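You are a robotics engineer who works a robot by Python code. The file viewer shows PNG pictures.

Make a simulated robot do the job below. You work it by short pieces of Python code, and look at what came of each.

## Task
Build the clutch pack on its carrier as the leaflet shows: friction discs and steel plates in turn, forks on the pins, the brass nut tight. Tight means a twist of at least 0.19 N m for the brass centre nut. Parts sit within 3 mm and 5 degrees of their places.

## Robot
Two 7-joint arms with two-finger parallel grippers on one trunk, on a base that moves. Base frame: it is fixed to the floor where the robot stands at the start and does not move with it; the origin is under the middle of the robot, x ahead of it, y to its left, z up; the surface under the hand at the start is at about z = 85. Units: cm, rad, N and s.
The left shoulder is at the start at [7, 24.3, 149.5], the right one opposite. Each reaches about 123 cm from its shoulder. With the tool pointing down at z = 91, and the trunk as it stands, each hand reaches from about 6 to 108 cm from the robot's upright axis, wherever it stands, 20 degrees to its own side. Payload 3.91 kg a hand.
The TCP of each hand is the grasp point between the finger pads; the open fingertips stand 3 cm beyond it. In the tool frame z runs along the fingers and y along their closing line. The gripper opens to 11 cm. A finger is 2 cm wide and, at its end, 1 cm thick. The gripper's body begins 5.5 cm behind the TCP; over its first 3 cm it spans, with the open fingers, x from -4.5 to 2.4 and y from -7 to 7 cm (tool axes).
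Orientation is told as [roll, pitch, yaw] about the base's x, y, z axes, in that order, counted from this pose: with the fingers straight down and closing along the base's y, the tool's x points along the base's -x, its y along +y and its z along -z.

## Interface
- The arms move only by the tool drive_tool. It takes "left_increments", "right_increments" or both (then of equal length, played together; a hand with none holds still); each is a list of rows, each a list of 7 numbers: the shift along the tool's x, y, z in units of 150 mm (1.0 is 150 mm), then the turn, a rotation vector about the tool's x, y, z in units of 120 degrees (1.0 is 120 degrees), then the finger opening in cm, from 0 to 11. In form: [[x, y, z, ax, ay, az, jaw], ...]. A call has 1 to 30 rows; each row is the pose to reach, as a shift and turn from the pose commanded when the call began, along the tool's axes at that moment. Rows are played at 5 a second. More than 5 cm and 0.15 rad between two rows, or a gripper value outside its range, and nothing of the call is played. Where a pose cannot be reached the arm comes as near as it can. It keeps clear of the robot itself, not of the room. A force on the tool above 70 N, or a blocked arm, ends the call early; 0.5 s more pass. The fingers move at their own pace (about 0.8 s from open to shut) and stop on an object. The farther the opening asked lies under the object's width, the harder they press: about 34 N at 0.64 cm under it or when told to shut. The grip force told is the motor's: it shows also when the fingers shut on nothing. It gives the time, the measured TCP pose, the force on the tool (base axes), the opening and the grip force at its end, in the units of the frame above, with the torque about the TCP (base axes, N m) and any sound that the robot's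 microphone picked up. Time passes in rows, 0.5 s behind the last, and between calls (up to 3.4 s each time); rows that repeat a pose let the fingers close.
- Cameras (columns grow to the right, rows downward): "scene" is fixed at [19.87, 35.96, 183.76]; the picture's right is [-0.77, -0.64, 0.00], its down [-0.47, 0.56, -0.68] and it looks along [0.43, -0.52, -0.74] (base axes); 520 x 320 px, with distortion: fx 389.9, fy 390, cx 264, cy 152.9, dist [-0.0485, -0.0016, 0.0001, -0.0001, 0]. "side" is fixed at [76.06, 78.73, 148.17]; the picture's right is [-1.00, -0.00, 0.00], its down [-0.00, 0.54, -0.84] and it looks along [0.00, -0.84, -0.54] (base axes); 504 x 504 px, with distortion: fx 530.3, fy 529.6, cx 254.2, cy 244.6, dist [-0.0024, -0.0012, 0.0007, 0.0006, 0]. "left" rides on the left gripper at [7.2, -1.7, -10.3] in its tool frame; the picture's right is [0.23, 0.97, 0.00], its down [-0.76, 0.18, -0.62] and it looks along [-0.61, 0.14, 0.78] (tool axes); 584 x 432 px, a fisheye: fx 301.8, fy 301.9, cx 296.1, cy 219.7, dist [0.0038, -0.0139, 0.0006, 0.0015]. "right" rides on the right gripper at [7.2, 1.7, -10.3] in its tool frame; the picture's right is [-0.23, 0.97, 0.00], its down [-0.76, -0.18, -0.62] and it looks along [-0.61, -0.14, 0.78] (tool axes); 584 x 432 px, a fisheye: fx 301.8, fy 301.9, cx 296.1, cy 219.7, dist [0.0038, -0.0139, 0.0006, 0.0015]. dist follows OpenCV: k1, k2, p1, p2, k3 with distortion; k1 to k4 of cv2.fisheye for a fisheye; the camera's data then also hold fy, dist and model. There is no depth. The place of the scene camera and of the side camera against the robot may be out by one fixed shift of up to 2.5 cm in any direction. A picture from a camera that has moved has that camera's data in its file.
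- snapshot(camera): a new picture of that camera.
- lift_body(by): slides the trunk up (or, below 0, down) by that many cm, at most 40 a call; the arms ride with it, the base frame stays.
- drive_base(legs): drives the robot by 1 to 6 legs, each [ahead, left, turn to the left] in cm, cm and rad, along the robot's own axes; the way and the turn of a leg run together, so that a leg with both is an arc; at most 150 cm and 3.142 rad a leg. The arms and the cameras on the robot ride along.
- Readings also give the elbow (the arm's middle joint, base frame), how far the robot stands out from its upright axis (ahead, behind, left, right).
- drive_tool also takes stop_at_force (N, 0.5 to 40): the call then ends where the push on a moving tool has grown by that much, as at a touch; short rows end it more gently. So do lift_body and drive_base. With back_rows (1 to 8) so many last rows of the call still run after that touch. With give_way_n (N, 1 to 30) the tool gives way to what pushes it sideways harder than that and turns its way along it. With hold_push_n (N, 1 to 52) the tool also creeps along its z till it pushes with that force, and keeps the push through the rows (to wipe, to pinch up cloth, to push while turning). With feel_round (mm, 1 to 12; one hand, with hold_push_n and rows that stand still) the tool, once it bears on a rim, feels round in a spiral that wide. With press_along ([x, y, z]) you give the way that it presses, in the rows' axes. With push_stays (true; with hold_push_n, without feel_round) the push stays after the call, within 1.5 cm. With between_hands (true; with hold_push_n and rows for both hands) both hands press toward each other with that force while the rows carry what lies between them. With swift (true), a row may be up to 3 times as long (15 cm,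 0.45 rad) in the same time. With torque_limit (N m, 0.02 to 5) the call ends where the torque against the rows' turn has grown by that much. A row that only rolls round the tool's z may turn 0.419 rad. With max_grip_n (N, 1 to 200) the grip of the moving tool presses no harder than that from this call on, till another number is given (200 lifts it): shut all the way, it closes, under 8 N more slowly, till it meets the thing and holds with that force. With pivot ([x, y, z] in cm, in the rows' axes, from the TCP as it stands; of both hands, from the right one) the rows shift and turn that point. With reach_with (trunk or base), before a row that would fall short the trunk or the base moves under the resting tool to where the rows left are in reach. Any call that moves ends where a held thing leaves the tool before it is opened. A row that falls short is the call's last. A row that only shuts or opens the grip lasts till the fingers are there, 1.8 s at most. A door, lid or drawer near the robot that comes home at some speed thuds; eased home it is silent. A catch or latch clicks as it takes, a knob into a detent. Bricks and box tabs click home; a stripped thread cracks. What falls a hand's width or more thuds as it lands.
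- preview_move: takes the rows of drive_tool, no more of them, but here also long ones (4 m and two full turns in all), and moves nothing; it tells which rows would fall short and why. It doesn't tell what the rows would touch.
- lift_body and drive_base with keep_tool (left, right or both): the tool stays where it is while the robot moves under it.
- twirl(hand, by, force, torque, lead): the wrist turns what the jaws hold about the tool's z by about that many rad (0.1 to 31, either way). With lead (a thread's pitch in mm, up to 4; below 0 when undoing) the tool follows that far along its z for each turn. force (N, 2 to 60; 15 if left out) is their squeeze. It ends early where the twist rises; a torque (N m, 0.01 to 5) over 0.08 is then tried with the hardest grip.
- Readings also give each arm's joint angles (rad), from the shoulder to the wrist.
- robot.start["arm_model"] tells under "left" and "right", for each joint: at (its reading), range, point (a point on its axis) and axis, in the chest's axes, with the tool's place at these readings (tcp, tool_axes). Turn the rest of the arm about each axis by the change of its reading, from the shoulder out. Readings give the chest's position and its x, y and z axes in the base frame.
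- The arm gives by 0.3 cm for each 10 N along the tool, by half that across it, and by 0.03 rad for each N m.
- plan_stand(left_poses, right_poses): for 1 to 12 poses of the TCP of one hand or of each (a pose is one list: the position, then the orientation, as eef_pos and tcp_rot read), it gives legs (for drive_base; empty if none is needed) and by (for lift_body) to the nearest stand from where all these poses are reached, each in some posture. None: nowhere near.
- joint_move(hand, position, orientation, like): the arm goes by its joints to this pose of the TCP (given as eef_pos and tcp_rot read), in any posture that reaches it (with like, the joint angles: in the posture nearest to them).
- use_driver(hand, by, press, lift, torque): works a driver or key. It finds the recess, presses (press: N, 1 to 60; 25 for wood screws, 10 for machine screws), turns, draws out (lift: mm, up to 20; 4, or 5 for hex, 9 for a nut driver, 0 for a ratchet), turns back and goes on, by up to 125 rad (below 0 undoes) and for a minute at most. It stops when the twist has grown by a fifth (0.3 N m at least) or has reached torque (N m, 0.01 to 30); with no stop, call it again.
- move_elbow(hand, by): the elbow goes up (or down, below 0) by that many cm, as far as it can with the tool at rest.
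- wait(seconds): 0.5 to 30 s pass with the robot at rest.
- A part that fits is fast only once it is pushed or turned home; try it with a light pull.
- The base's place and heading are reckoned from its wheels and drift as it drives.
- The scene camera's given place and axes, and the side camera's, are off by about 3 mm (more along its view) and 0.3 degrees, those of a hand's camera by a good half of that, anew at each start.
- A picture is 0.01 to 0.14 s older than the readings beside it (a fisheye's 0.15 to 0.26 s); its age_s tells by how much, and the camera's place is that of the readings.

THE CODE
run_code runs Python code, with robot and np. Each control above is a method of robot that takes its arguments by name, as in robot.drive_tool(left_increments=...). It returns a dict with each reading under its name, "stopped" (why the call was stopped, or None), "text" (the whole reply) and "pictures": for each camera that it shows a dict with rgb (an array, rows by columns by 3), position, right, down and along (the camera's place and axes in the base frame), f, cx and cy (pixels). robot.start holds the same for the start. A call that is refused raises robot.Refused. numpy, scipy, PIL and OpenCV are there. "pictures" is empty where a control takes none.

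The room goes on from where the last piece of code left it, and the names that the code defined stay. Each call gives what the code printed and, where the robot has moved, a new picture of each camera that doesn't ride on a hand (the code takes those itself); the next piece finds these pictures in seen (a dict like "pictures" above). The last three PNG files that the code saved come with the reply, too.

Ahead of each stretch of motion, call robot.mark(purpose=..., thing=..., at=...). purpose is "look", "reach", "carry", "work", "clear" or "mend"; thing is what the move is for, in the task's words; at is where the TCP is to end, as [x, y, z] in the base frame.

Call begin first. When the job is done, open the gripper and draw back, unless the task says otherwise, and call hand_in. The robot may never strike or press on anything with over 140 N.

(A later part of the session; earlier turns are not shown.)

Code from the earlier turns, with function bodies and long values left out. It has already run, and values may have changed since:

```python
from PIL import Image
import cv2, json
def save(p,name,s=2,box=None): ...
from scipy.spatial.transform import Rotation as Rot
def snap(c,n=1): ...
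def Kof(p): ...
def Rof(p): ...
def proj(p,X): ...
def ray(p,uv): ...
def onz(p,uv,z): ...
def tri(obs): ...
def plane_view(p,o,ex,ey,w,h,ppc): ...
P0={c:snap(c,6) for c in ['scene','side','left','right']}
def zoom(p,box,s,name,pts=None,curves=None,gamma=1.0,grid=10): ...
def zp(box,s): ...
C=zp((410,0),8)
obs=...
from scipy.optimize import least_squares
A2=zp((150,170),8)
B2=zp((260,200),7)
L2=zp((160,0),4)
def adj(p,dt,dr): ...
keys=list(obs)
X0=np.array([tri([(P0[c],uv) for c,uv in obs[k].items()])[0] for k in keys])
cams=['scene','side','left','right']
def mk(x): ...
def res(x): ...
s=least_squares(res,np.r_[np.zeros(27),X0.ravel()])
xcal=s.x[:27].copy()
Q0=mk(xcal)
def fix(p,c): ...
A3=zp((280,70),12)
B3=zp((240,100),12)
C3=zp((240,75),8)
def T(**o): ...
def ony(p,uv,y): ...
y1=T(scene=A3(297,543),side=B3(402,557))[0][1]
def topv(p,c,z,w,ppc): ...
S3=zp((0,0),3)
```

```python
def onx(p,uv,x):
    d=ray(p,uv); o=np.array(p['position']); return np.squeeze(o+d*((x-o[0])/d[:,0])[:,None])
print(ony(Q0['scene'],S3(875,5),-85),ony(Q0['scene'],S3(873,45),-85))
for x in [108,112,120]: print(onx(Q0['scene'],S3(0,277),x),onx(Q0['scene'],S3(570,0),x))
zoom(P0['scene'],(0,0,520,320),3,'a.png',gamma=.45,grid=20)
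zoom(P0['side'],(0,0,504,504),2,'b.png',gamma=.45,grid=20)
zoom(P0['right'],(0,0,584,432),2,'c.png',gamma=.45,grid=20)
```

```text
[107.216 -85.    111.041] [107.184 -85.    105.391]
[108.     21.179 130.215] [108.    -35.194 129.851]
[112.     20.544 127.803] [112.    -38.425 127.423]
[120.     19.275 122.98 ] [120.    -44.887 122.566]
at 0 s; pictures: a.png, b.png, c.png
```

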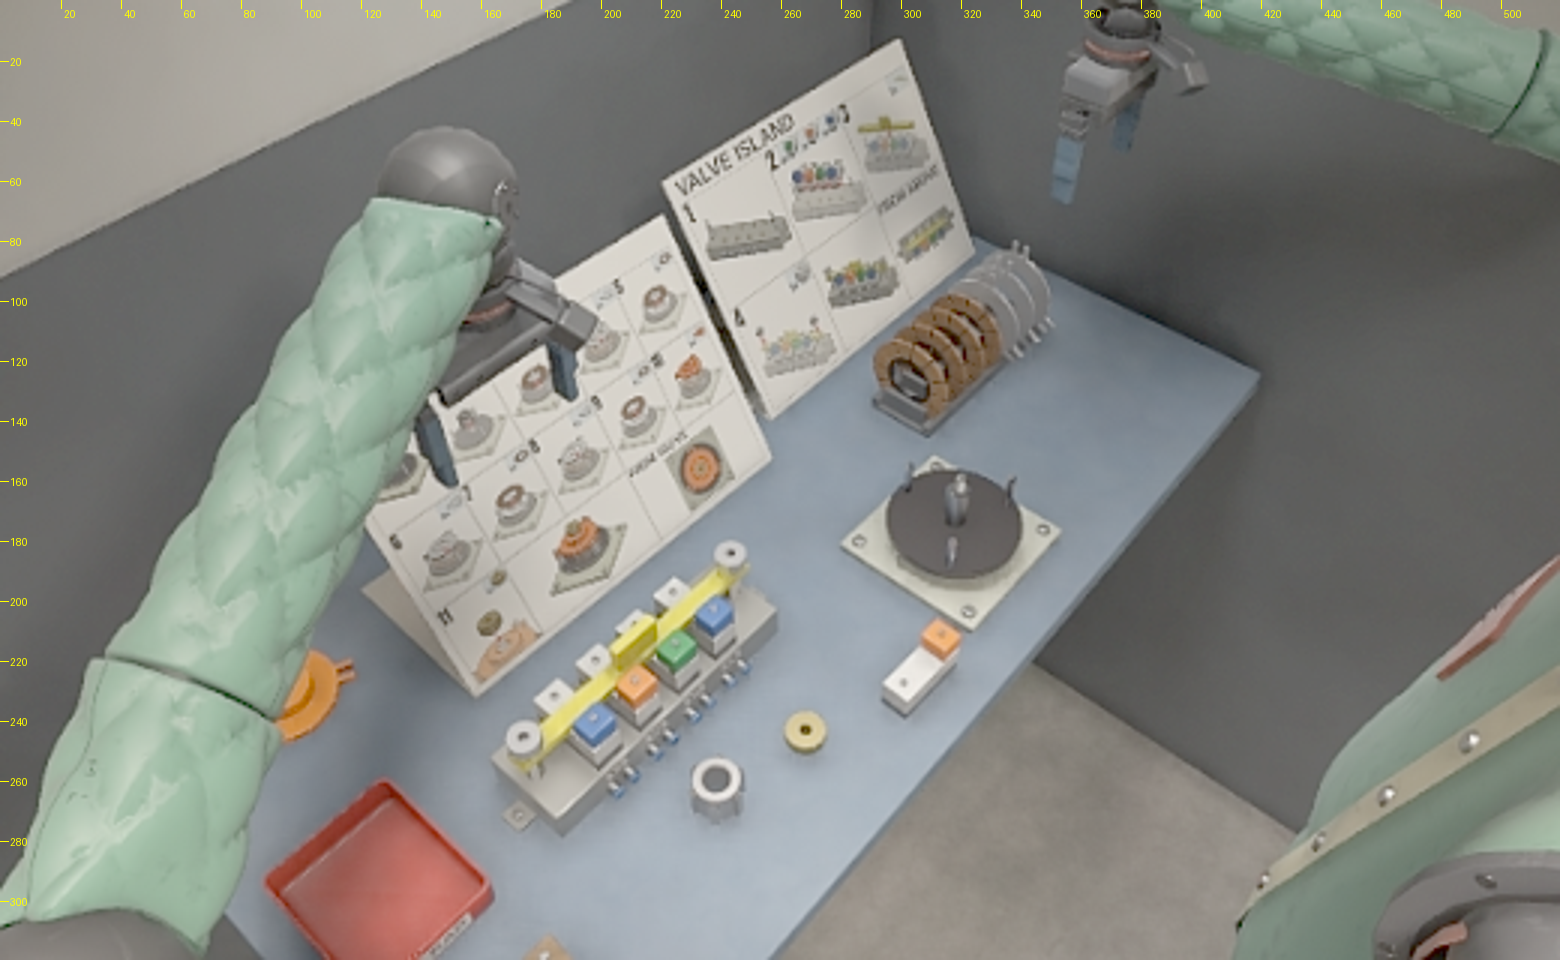

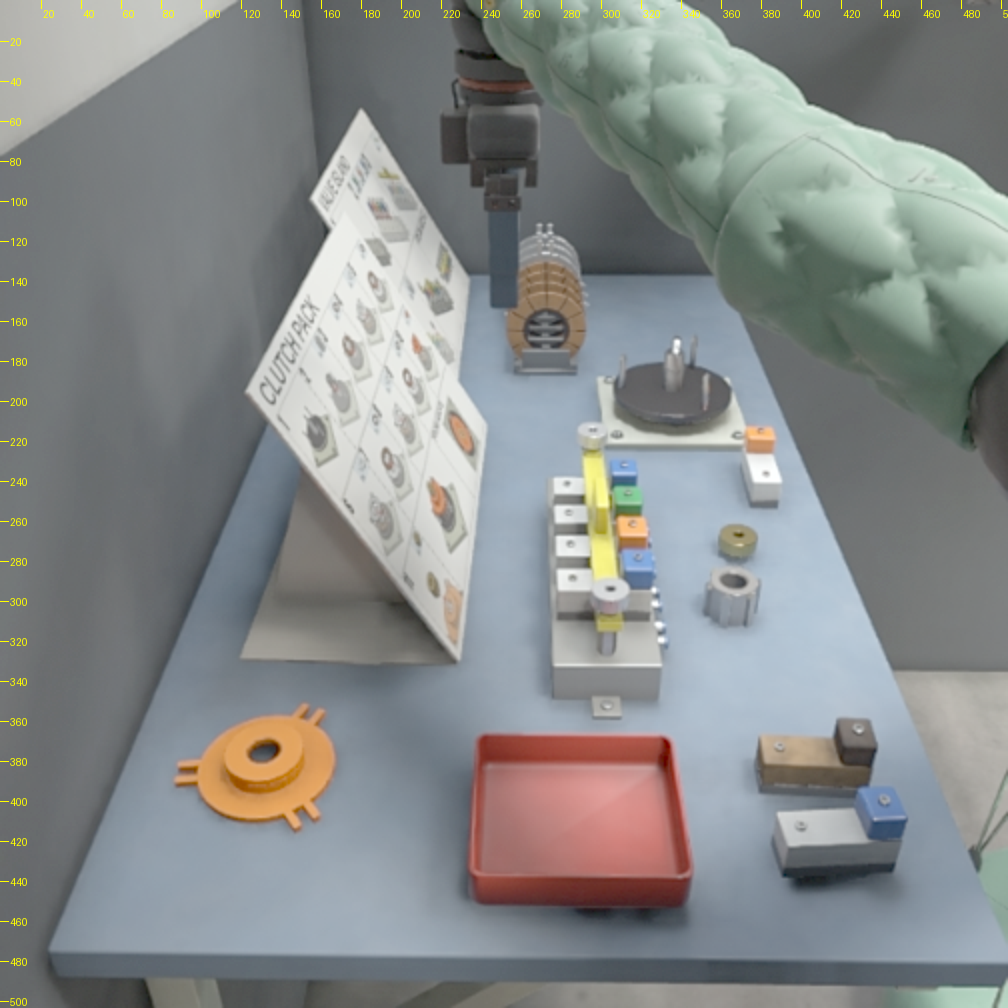

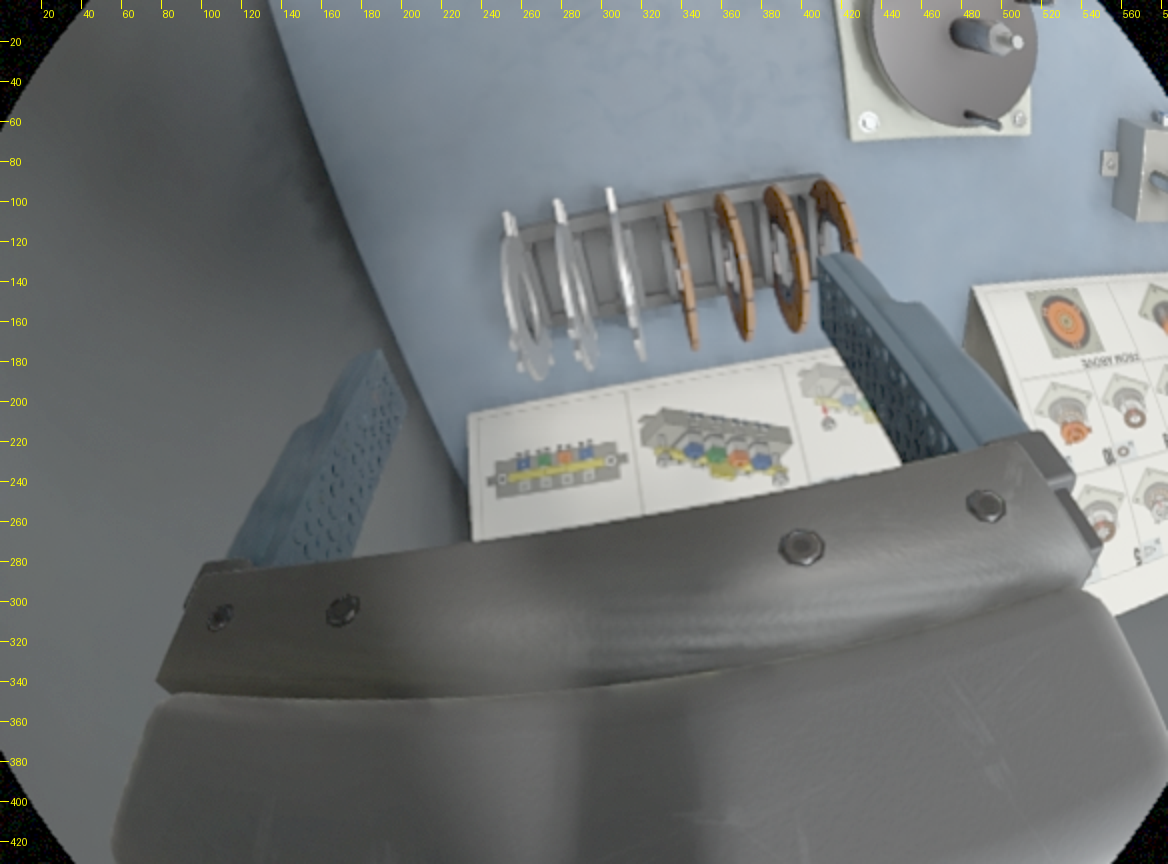

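```python
AM=robot.start['arm_model']; last=dict(robot.start)
R0=np.diag([-1.,1,-1])
def rpy2R(r): return Rot.from_euler('xyz',r).as_matrix()@R0
def R2rpy(R): return Rot.from_matrix(R@R0.T).as_euler('xyz')
def fk(h,q,rd=None):
    rd=rd or last
    m=AM[h]; R=np.eye(3); t=np.zeros(3); pts=[]
    for i in range(7):
        a=np.array(m['axis'][i]); a/=np.linalg.norm(a); p=np.array(m['point'][i]); pts.append(R@p+t)
        Ri=Rot.from_rotvec(a*(q[i]-m['at'][i])).as_matrix(); t=R@(p-Ri@p)+t; R=R@Ri
    Cx=np.array(rd['chest axes']).T; c=np.array(rd['chest position'])
    return Cx@(R@np.array(m['tcp'])+t)+c, Cx@R@np.array(m['tool_axes']).T, np.array(pts)@Cx.T+c
for h in ['left','right']:
    p,R,pts=fk(h,last[h+'_joint angles']); print(p,R2rpy(R),pts[3],pts[5])
def ik(h,p,R,q0,ez=None,w=.02):
    lo,hi=np.array(AM[h]['range']).T
    def f(q):
        pp,RR,pts=fk(h,q); r=list(pp-p)+list(30*Rot.from_matrix(RR@R.T).as_rotvec())+list(w*(q-q0))
        if ez is not None: r.append(.1*(pts[3][2]-ez))
        return r
    s=least_squares(f,np.clip(q0,lo+.01,hi-.01),bounds=(lo,hi)); return s.x,s.cost,fk(h,s.x)[2][3]
def Rzx(z,x):
    z=np.array(z,float); z/=np.linalg.norm(z); x=np.array(x,float); x-=z*(x@z); x/=np.linalg.norm(x); return np.c_[x,np.cross(z,x),z]
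d2=np.radians
def Rpick(t): return Rzx([0,-np.sin(d2(t)),-np.cos(d2(t))],[0,1,0])
def Rplace(t,u):
    uu=np.array([np.cos(d2(u)),np.sin(d2(u)),0]); return Rzx(-(uu*np.cos(d2(t))+np.array([0,0,1])*np.sin(d2(t))),[0,0,1])
from scipy.spatial.transform import Slerp
def sim(h,q,poses,n=8,verbose=True):
    p0,R0_,_=fk(h,q)
    for p1,R1 in poses:
        sl=Slerp([0,1],Rot.from_matrix([R0_,R1])); mn=0
        for s in np.linspace(0,1,n+1)[1:]:
            q,c,e=ik(h,p0+(np.array(p1)-p0)*s,sl(s).as_matrix(),q); mn=min(mn,e[1])
        if verbose: print(np.array(p1),q,round(c,3),e,round(mn,1))
        p0,R0_=np.array(p1),R1
    return q
for t in [30,45]:
  print(t); q=sim('right',np.array(last['right_joint angles']),[([72.7,-42,102],Rpick(t)),([72.7,-47,93],Rpick(t)),([72.7,-47,104],Rpick(t)),([57,-37,102],Rplace(t,240)),([57,-37,92],Rplace(t,240)),([57,-37,102],Rplace(t,240)),([72.7,-64,104],Rpick(t)),([72.7,-68,93],Rpick(t))])
```

```text
[ 76.911   1.565 120.972] [-0.001 -0.007 -0.002] [ 53.121  44.472 129.591] [ 76.778   1.589 139.976]
[ 61.933 -62.169 119.192] [-0.003 -0.007  0.003] [ 13.872 -75.222 132.069] [ 61.804 -62.12  138.195]
30
[ 72.7 -42.  102. ] [ 0.457  0.662 -0.559  1.731  0.306 -2.007  1.963] 0.0 [ 29.074 -56.014 111.377] -73.8
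[ 72.7 -47.   93. ] [ 0.396  0.679 -0.565  1.593  0.286 -1.816  1.949] 0.0 [ 26.491 -56.73  110.569] -56.7
[ 72.7 -47.  104. ] [ 0.452  0.727 -0.518  1.733  0.348 -1.985  1.92 ] 0.0 [ 27.997 -58.871 113.303] -58.9
[ 57 -37 102] [-0.15   0.24   0.38   2.     1.282 -1.526  2.019] 0.0 [  2.518 -38.488  97.216] -58.4
[ 57 -37  92] [-0.175  0.203  0.355  1.838  1.263 -1.449  1.836] 0.0 [  1.168 -36.47   96.839] -38.2
[ 57 -37 102] [-0.15   0.24   0.379  2.     1.282 -1.525  2.02 ] 0.0 [  2.515 -38.496  97.218] -38.5
[ 72.7 -64.  104. ] [ 0.378  0.848 -0.349  1.597  0.385 -1.804  1.726] 0.0 [ 23.711 -64.023 116.497] -64.0
[ 72.7 -68.   93. ] [ 0.342  0.807 -0.38   1.406  0.34  -1.596  1.712] 0.0 [ 23.027 -62.407 114.314] -63.9
45
[ 72.7 -42.  102. ] [ 0.796  0.825 -1.152  1.704  0.474 -2.007  2.272] 0.0 [ 35.963 -61.725 122.996] -73.9
[ 72.7 -47.   93. ] [ 0.732  0.828 -1.183  1.563  0.43  -1.83   2.269] 0.0 [ 34.091 -61.816 121.188] -61.9
[ 72.7 -47.  104. ] [ 0.804  0.898 -1.135  1.716  0.494 -1.969  2.227] 0.0 [ 34.15  -64.527 125.282] -64.5
[ 57 -37 102] [ 0.043  1.26  -0.565  2.056  1.526 -0.602  2.444] 0.0 [ 10.818 -75.194 131.053] -75.2
[ 57 -37  92] [ 0.024  1.132 -0.622  1.907  1.518 -0.573  2.297] 0.0 [ 10.518 -72.351 124.488] -74.9
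[ 57 -37 102] [ 0.043  1.26  -0.566  2.056  1.526 -0.601  2.444] 0.0 [ 10.821 -75.195 131.058] -75.2
[ 72.7 -64.  104. ] [ 0.723  1.055 -1.017  1.604  0.483 -1.751  2.052] 0.0 [ 27.836 -69.795 128.563] -75.1
[ 72.7 -68.   93. ] [ 0.658  0.992 -1.055  1.406  0.429 -1.564  2.068] 0.0 [ 28.1   -67.818 124.92 ] -69.6
at 0 s; pictures: none, as the robot has not moved
```

```python
def topv(p,c,z,w,ppc,gamma=1,circ=(),marks=True):
    a=plane_view(p,[c[0]-w/2,c[1]+w/2,z],[1,0,0],[0,-1,0],w,w,ppc)   # x right, y up
    if gamma!=1: a=(255*(a/255.)**gamma).astype(np.uint8)
    a=np.ascontiguousarray(a); n=a.shape[0]
    for r in circ: cv2.circle(a,(int((n/2-.5)*16),int((n/2-.5)*16)),int(r*ppc*16),(0,255,0),1,cv2.LINE_AA,4)
    if marks: cv2.drawMarker(a,(n//2,n//2),(255,0,0),cv2.MARKER_CROSS,12,1)
    return a
hub=np.array([57.18,1.87,88.86]); nut=np.array([54.88,-7.56,87.33])
r1=np.hstack([topv(Q0[c],hub,z,8,50,.8,(2.15,2.55)) for c in ['scene','side'] for z in (88.86,85.3)])
r2=np.hstack([topv(Q0[c],nut,z,8,50,.8,(1.9,)) for c in ['scene','side'] for z in (87.33,85.3)])
Image.fromarray(np.vstack([r1,r2])).save('a.png')
op,r=T(side=(131.3,375),left=L2(883,786)); print(op,r)
Image.fromarray(np.vstack([np.hstack([topv(Q0[c],op,z,16,35,.8,(2.8,5.2,)) for z in (op[2],85.9)]) for c in ['left','side']])).save('b.png')
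zoom(P0['side'],(80,340,180,425),10,'c.png',gamma=.8)
```

```text
[95.953 20.97  87.225] [array([0.2, 0.1]), array([-0.1,  0.2])]
at 0 s; pictures: a.png, b.png, c.png
```

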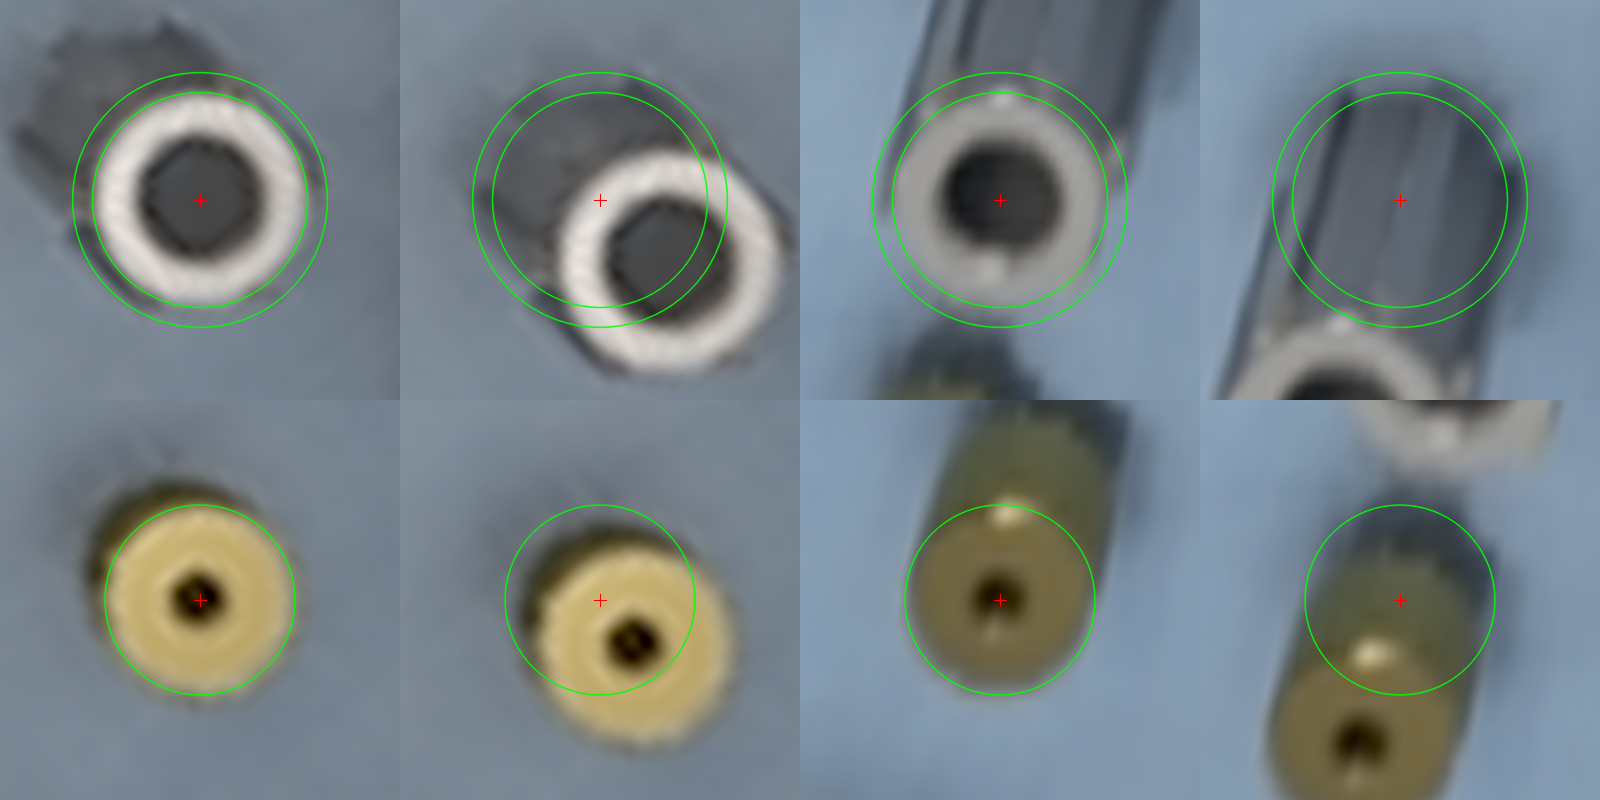

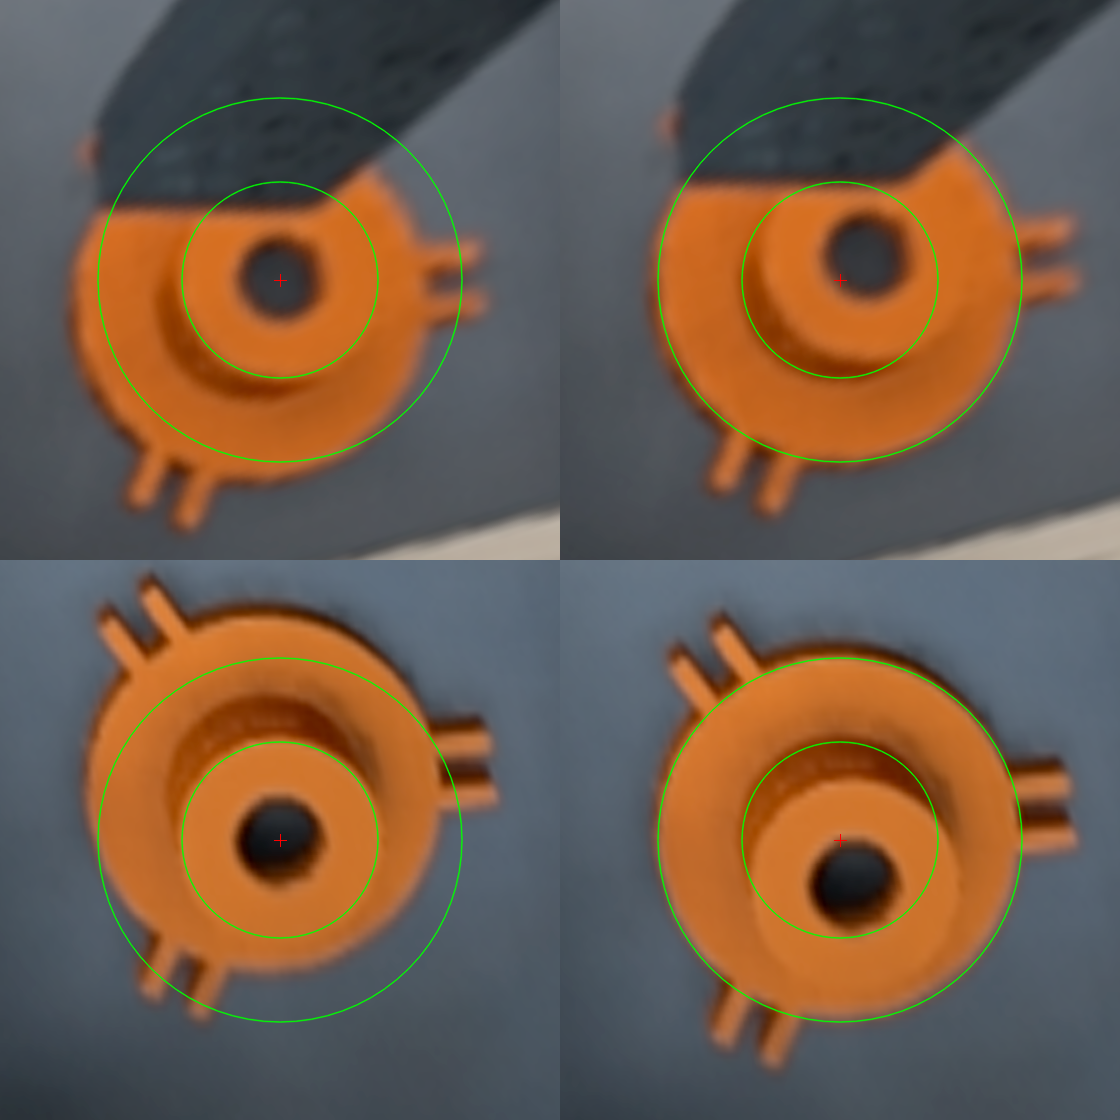

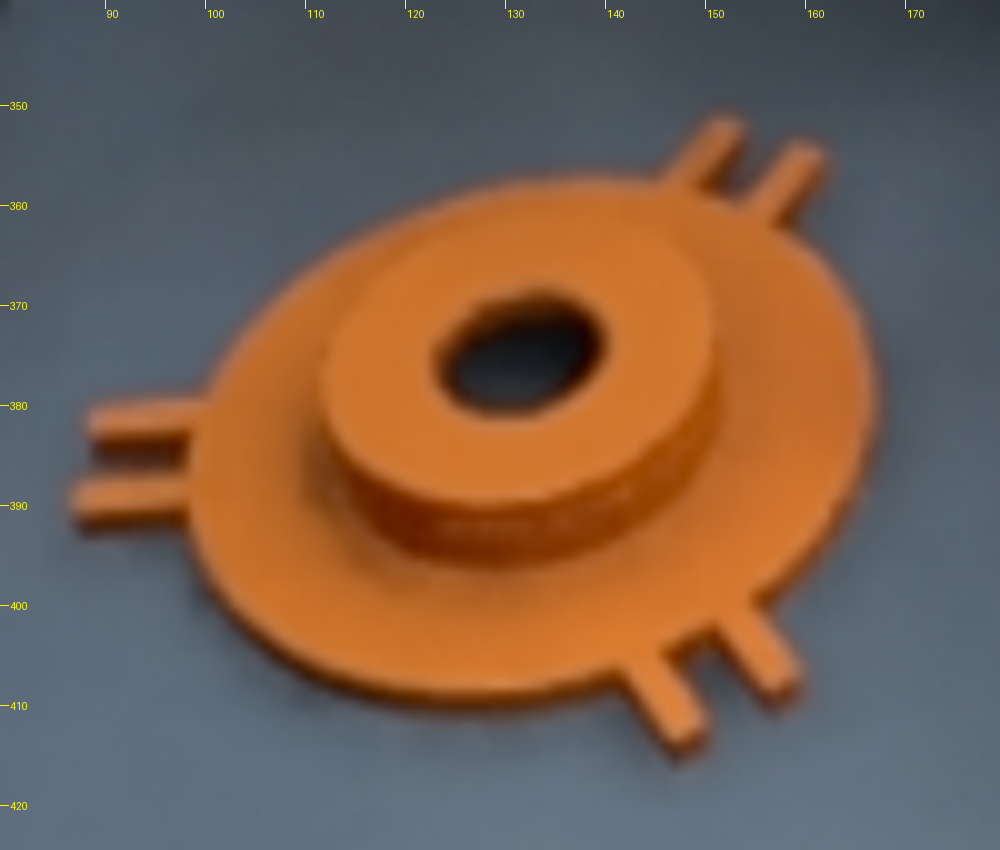

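```python
def pose(h,rd=None):
    rd=rd or last; return np.array(rd[h+'_eef_pos'],float), rpy2R(rd[h+'_tcp_rot'])
JAW={'left':11.,'right':11.}
def dense(h,wps,v,w,blend):
    p0,Ra=pose(h); W=[(p0,Ra,JAW[h])]
    for q in wps:
        W.append((np.array(q[0],float),q[1] if q[1] is not None else W[-1][1],q[2] if len(q)>2 and q[2] is not None else W[-1][2]))
    T=[0]
    for a,b in zip(W,W[1:]):
        T.append(T[-1]+max(np.linalg.norm(b[0]-a[0])/v,Rot.from_matrix(a[1].T@b[1]).magnitude()/w,1e-3))
    T=np.array(T); ts=np.linspace(0,T[-1],601)
    Pp=np.stack([np.interp(ts,T,[x[0][i] for x in W]) for i in range(3)],1); J=np.interp(ts,T,[x[2] for x in W])
    Qq=Slerp(T,Rot.from_matrix([x[1] for x in W]))(ts).as_quat()
    for i in range(1,len(Qq)):
        if Qq[i]@Qq[i-1]<0: Qq[i]*=-1
    D=np.c_[Pp,Qq,J]
    k=min(int(blend/T[-1]*600),299)
    if len(W)>2 and k>0:
        E=np.vstack([2*D[0]-D[k:0:-1],D,2*D[-1]-D[-2:-k-2:-1]])
        D=np.stack([np.convolve(E[:,i],np.ones(2*k+1)/(2*k+1),'valid') for i in range(8)],1)
    return D,T[-1]
def prof(n,ramp):
    t=(np.arange(n*20)+.5)/(n*20); a=min(.5,ramp/n); vv=np.minimum(1,np.minimum(t,1-t)/a); s=np.cumsum(vv); return (s/s[-1])[19::20]
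def plan(L=None,Rr=None,v=18,w=.66,blend=.25,ramp=2.0,nmin=2):
    Ds={h:dense(h,x,v,w,blend) for h,x in (('left',L),('right',Rr)) if x}
    n=max(nmin,int(np.ceil(max(d[1] for d in Ds.values())*5+ramp)))
    s=prof(n,ramp); out={}
    for h,(D,_) in Ds.items():
        S=np.stack([np.interp(s,np.linspace(0,1,len(D)),D[:,i]) for i in range(8)],1)
        out[h]=[(x[:3],Rot.from_quat(x[3:7]).as_matrix(),float(np.clip(x[7],0,11))) for x in S]
    return out
def rows(h,ps,base=None):
    p0,Ra=base or pose(h)
    return [[float(a) for a in list(Ra.T@(p-p0)/15)+list(Rot.from_matrix(Ra.T@R).as_rotvec()/d2(120))]+[j] for p,R,j in ps]
def show(r,hs=('left','right')):
    print('t',r['time'],'stopped:',r['stopped'],{k:v for k,v in r.items() if 'sound' in k or 'heard' in k})
    for h in hs: print(' ',h,r[h+'_eef_pos'],r[h+'_tcp_rot'],'F',r[h+'_contact_force'],'T',r[h+'_wrist_torque'],'w',r[h+'_width'],r[h+'_grip_force'],'\n     q',r[h+'_joint angles'],'elb',r[h+'_elbow'])
def upd(r,hs=('left','right'),quiet=False):
    global last; last=dict(last); last.update(r); last['raw']=r
    if not quiet: show(r,hs)
    return r
def go(L=None,Rr=None,preview=False,v=18,w=.66,blend=.25,ramp=2.0,nmin=2,**kw):
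    pl=plan(L,Rr,v,w,blend,ramp,nmin); n=len(next(iter(pl.values())))
    assert n<=30,n
    a={h+'_increments':rows(h,ps) for h,ps in pl.items()}
    if preview: print(n,robot.preview_move(**a)['text']); return
    r=robot.drive_tool(**a,**kw)
    for h in pl: JAW[h]=pl[h][-1][2]
    return upd(r,list(pl))
def Rdown(yaw): return rpy2R([0,0,d2(yaw)])
TILT=30; RP=Rpick(TILT); ct=np.array([-.3,0,2.2])
F1=np.array([72.73,-48.0,91.0])
preR=F1-RP@ct-RP[:,2]*4.5
print(preR)
go(L=[([57.18,1.87,95],Rdown(-22),8)],Rr=[(preR-RP[:,2]*7+[0,-1,0],RP),(preR,RP)],preview=True)
```

```text
[ 72.73  -44.39   96.652]
17 every row is in reach
at 0 s; pictures: scene, side
```

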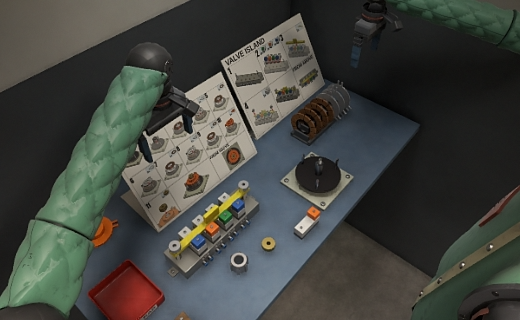

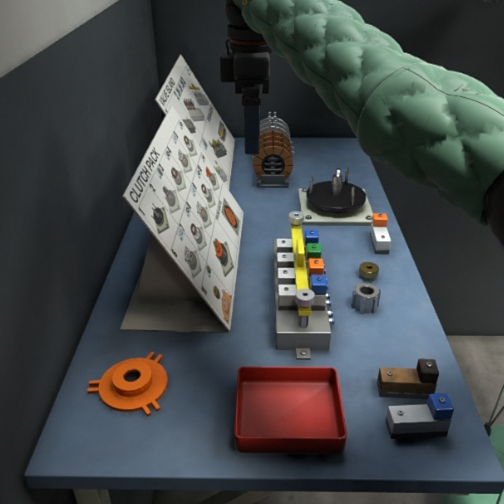

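```python
robot.mark(purpose='reach',thing='hub (left hand) and first friction disc (right hand)',at=[57.2,1.9,89.5])
r=go(L=[([57.18,1.87,95],Rdown(-22),8)],Rr=[(preR-RP[:,2]*7+[0,-1,0],RP),(preR,RP)])
print(r['text'])
pl1=snap('left',3); pr1=snap('right',3)
save(pl1,'a.png');save(pr1,'b.png')
```

```text
t 4.6 stopped: None {}
  left [57.09, 1.67, 95.05] [0.003, 0.002, -0.382] F [-0.4, -0.5, -0.2] T [-0.01, -0.02, 0.0] w 8.1 0.0 
     q [0.862, 0.571, -1.466, 1.965, 0.904, -1.527, 0.993] elb [43.39, 50.18, 119.01]
  right [72.44, -44.26, 97.03] [-0.006, -0.521, -1.563] F [-0.3, 0.8, 0.2] T [0.01, -0.02, -0.01] w 10.99 0.1 
     q [0.363, 0.635, -0.48, 1.712, 0.223, -1.941, 1.908] elb [26.04, -54.74, 109.29]
time: 4.6
left_eef_pos: [57.09, 1.67, 95.05]
left_tcp_rot: [0.003, 0.002, -0.382]
left_contact_force: [-0.4, -0.5, -0.2]
left_wrist_torque: [-0.01, -0.02, 0.0]
left_width: 8.1
left_grip_force: 0.0
left_joint angles: [0.862, 0.571, -1.466, 1.965, 0.904, -1.527, 0.993]
left_elbow: [43.39, 50.18, 119.01]
right_eef_pos: [72.44, -44.26, 97.03]
right_tcp_rot: [-0.006, -0.521, -1.563]
right_contact_force: [-0.3, 0.8, 0.2]
right_wrist_torque: [0.01, -0.02, -0.01]
right_width: 10.99
right_grip_force: 0.1
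right_joint angles: [0.363, 0.635, -0.48, 1.712, 0.223, -1.941, 1.908]
right_elbow: [26.04, -54.74, 109.29]
left joints allow a turn about the tool's z of: [4.363, -2.967]
right joints allow a turn about the tool's z of: [1.92, -5.411]
the left upper arm leant on something, up to 37 N
trunk travel left (down, up): [-94.0, 0.0]
robot x, y, heading: [0.09, -0.09, -0.003]
stands out: [79.5, 27.0, 57.8, 65.2]
chest position: [1.67, -0.66, 149.57]
chest axes: [[0.9999, -0.0001, -0.0113], [0.0001, 1.0, 0.0039], [0.0113, -0.0039, 0.9999]]
hardest press of base, trunk or arm so far: 34 N
at 5 s; hardest press of base, trunk or arm so far: 34 N; pictures: scene, side, a.png, b.png
```

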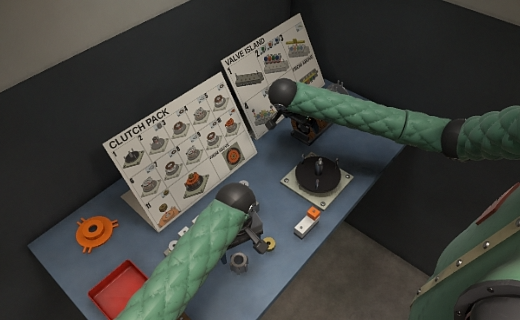

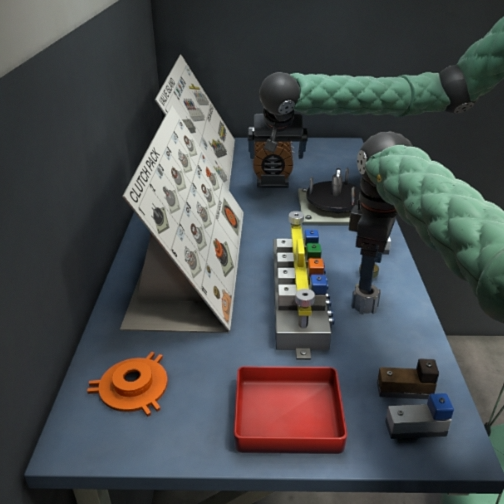

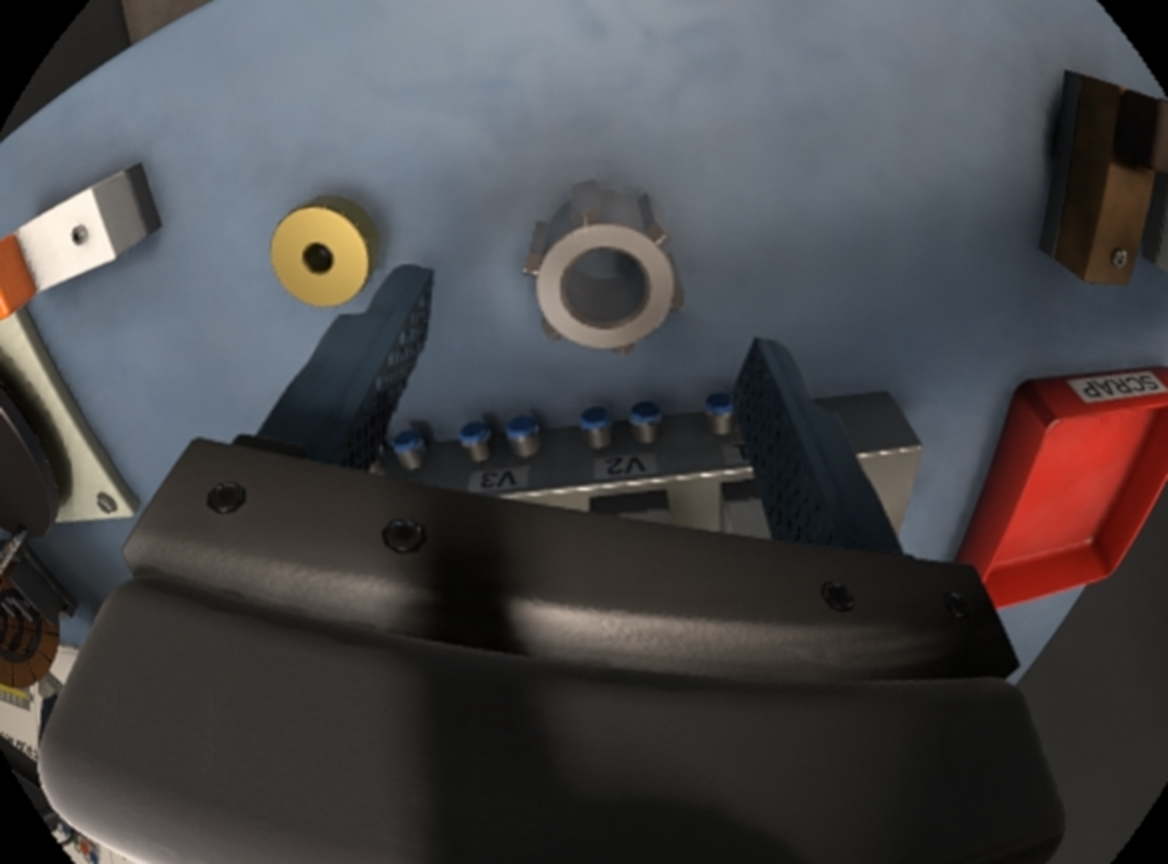

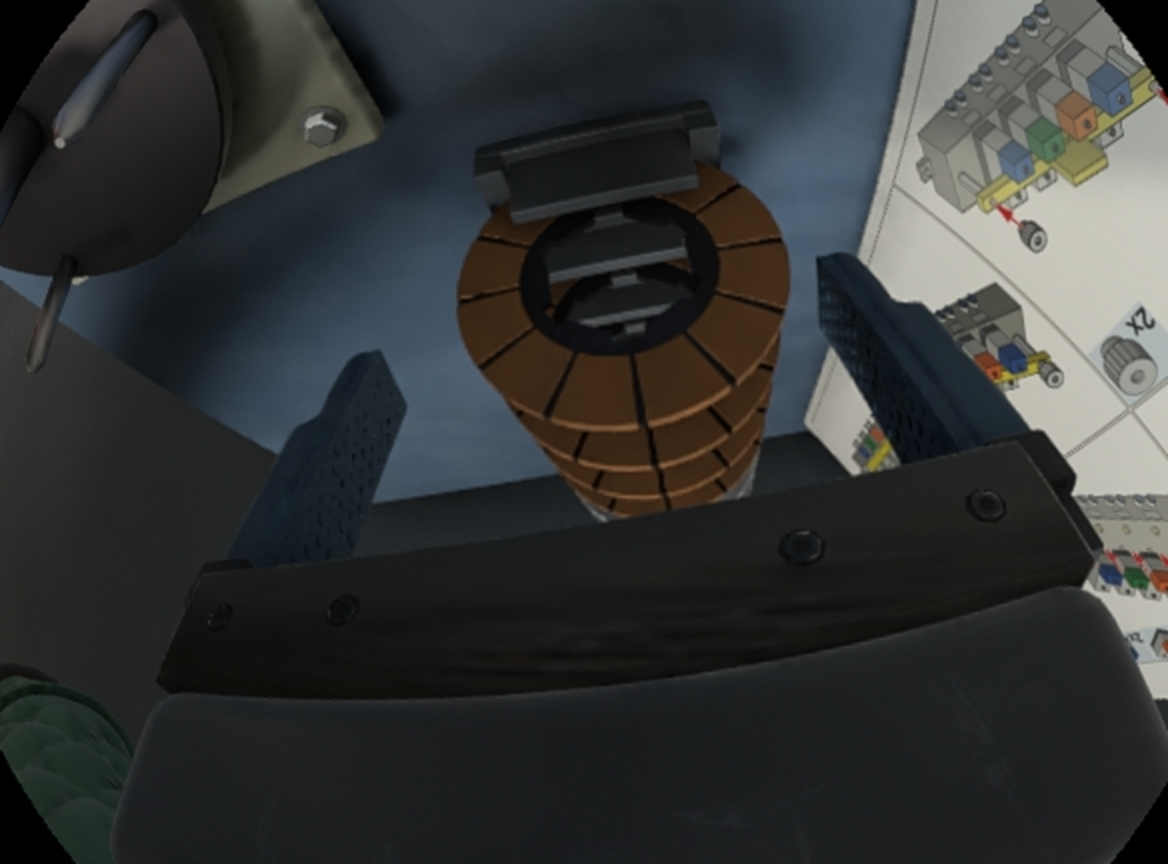

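```python
r=robot.snapshot(camera='left'); print(r['text']); print(last['raw'].keys())
for uv in [(521,50),(583,98),(514,67),(583,124),(583,48),(540,0)]:
    d=ray(P0['left'],uv)[0]; print(uv,d,np.degrees(np.arctan2(d[1],d[0])),onz(P0['left'],uv,0))
zoom(P0['left'],(440,0,584,220),5,'a.png',gamma=.6)
zoom(pl1,(0,0,584,432),2,'b.png',gamma=.45,grid=20)
print(fk('left',last['left_joint angles']))
```

```text
taken
dict_keys(['stopped', 'text', 'time', 'left_eef_pos', 'left_tcp_rot', 'left_contact_force', 'left_wrist_torque', 'left_width', 'left_grip_force', 'left_joint angles', 'left_elbow', 'right_eef_pos', 'right_tcp_rot', 'right_contact_force', 'right_wrist_torque', 'right_width', 'right_grip_force', 'right_joint angles', 'right_elbow', "left joints allow a turn about the tool's z of", "right joints allow a turn about the tool's z of", 'the left upper arm leant on something, up to 37 N', 'trunk travel left (down, up)', 'robot x, y, heading', 'stands out', 'chest position', 'chest axes', 'hardest press of base, trunk or arm so far', 'pictures'])
(521, 50) [-0.158  0.625 -0.764] 104.20921293191175 [ 43.774 106.63    0.   ]
(583, 98) [-0.132  0.786 -0.604] 99.50015378599885 [ 42.371 169.978   0.   ]
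(514, 67) [-0.099  0.629 -0.771] 98.90933868015955 [ 54.165 106.253   0.   ]
(583, 124) [-0.064  0.811 -0.582] 94.5325767894737 [ 56.443 181.867   0.   ]
(583, 48) [-0.264  0.732 -0.627] 109.8448630211133 [ 15.721 152.39    0.   ]
(540, 0) [-0.33   0.604 -0.726] 118.63393848869437 [ 11.442 108.399   0.   ]
(array([56.331,  1.949, 95.637]), array([[-0.928,  0.373,  0.009],
       [ 0.373,  0.928, -0.002],
       [-0.009,  0.001, -1.   ]]), array([[  7.392,  15.469, 149.638],
       [  7.393,  24.129, 149.642],
       [ 17.737,  32.904, 140.73 ],
       [ 43.619,  50.26 , 118.926],
       [ 49.581,  35.265, 116.007],
       [ 56.167,   1.984, 114.639],
       [ 56.215,   1.976, 109.138]]))
at 5 s; hardest press of base, trunk or arm so far: 34 N; pictures: a.png, b.png
```

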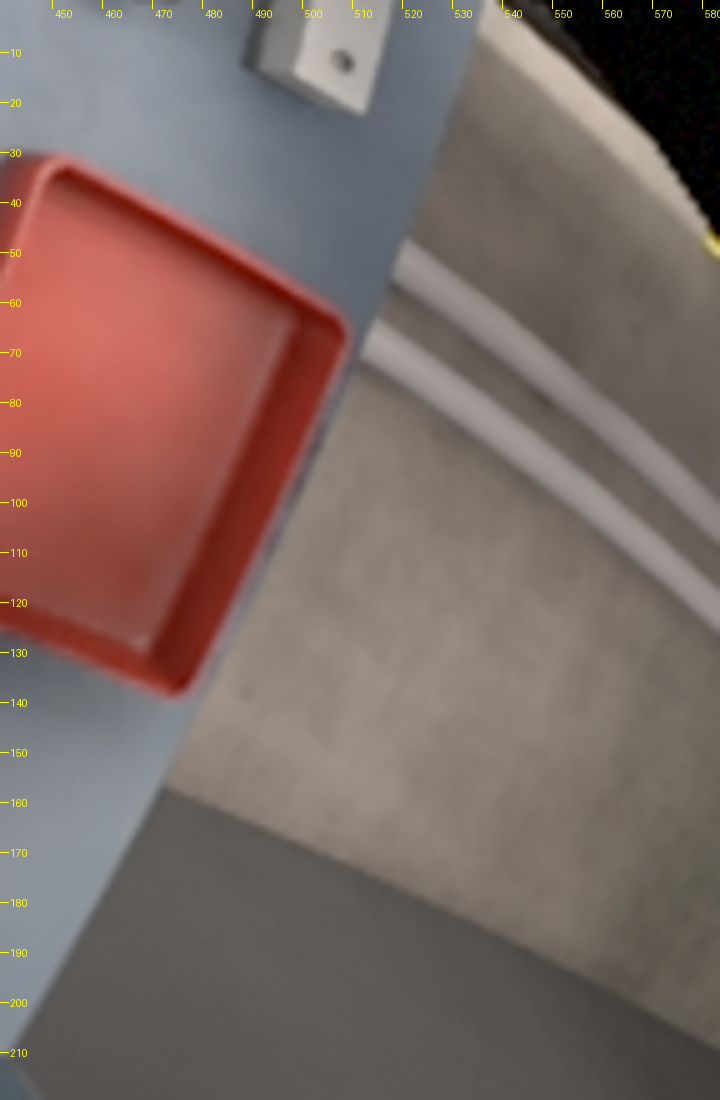

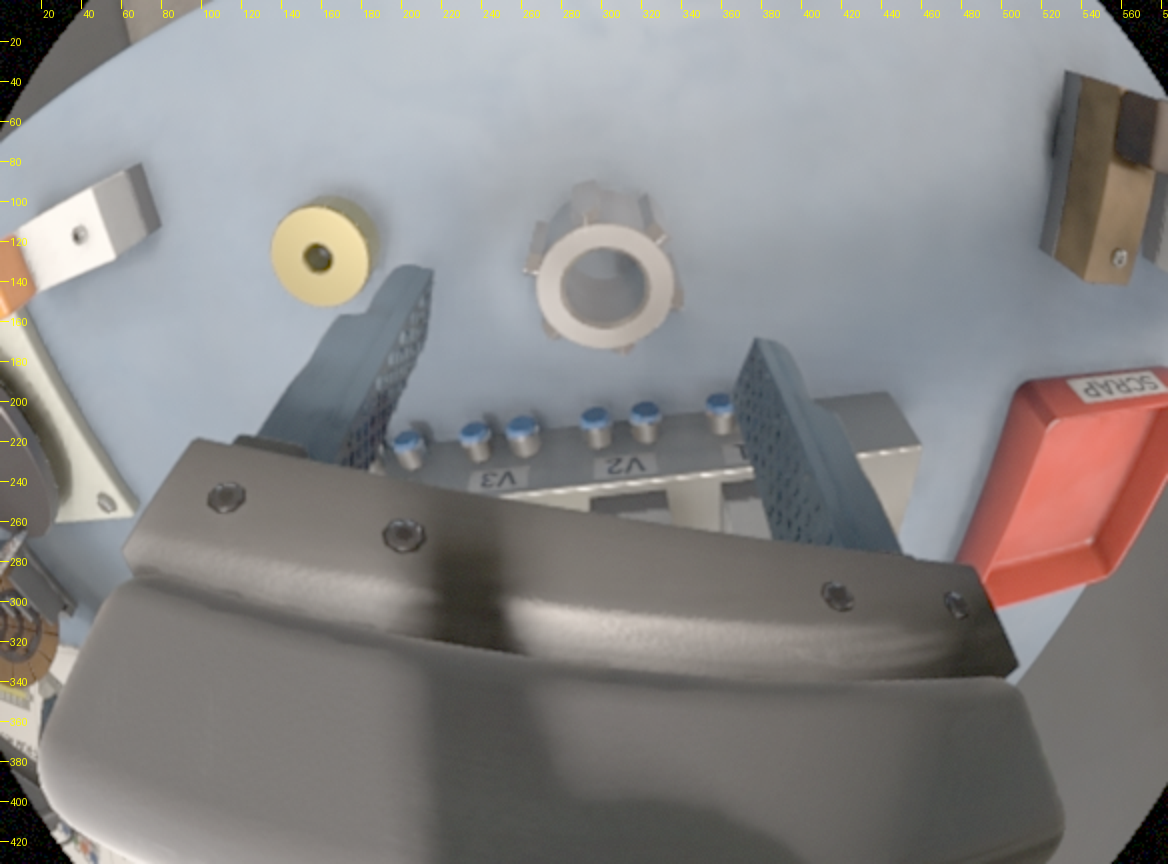

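```python
r=robot.wait(seconds=0.5); upd(r,quiet=True); print(r['text'])
zoom(snap('side',3),(340,200,504,504),4,'a.png',gamma=.6,grid=20)
zoom(P0['side'],(340,200,504,504),4,'b.png',gamma=.6,grid=20)
ps1=snap('scene',4); zoom(ps1,(0,0,520,320),3,'c.png',gamma=.6,grid=20)
```

```text
time: 5.1
left_eef_pos: [57.09, 1.67, 95.05]
left_tcp_rot: [0.003, 0.002, -0.382]
left_contact_force: [0.2, -0.1, -0.9]
left_mean force: [0.09, -0.34, -0.21]
left_wrist_torque: [-0.01, -0.02, 0.02]
left_width: 8.1
left_grip_force: 0.0
left_joint angles: [0.862, 0.571, -1.466, 1.965, 0.904, -1.527, 0.993]
left_elbow: [43.39, 50.18, 119.01]
right_eef_pos: [72.47, -44.24, 97.08]
right_tcp_rot: [-0.006, -0.521, -1.563]
right_contact_force: [0.0, 0.0, 0.2]
right_mean force: [-0.04, 0.14, -0.19]
right_wrist_torque: [-0.01, 0.02, 0.0]
right_width: 10.99
right_grip_force: 0.0
right_joint angles: [0.363, 0.634, -0.48, 1.712, 0.223, -1.943, 1.908]
right_elbow: [26.04, -54.74, 109.29]
the left upper arm leant on something, up to 27 N
trunk travel left (down, up): [-94.0, 0.0]
robot x, y, heading: [0.09, -0.09, -0.003]
stands out: [79.5, 27.0, 57.8, 65.2]
chest position: [1.67, -0.66, 149.57]
chest axes: [[0.9999, 0.0, -0.0113], [0.0001, 1.0, 0.004], [0.0113, -0.004, 0.9999]]
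hardest press of base, trunk or arm so far: 34 N
at 5 s; hardest press of base, trunk or arm so far: 34 N; pictures: scene, side, a.png, b.png, c.png
```

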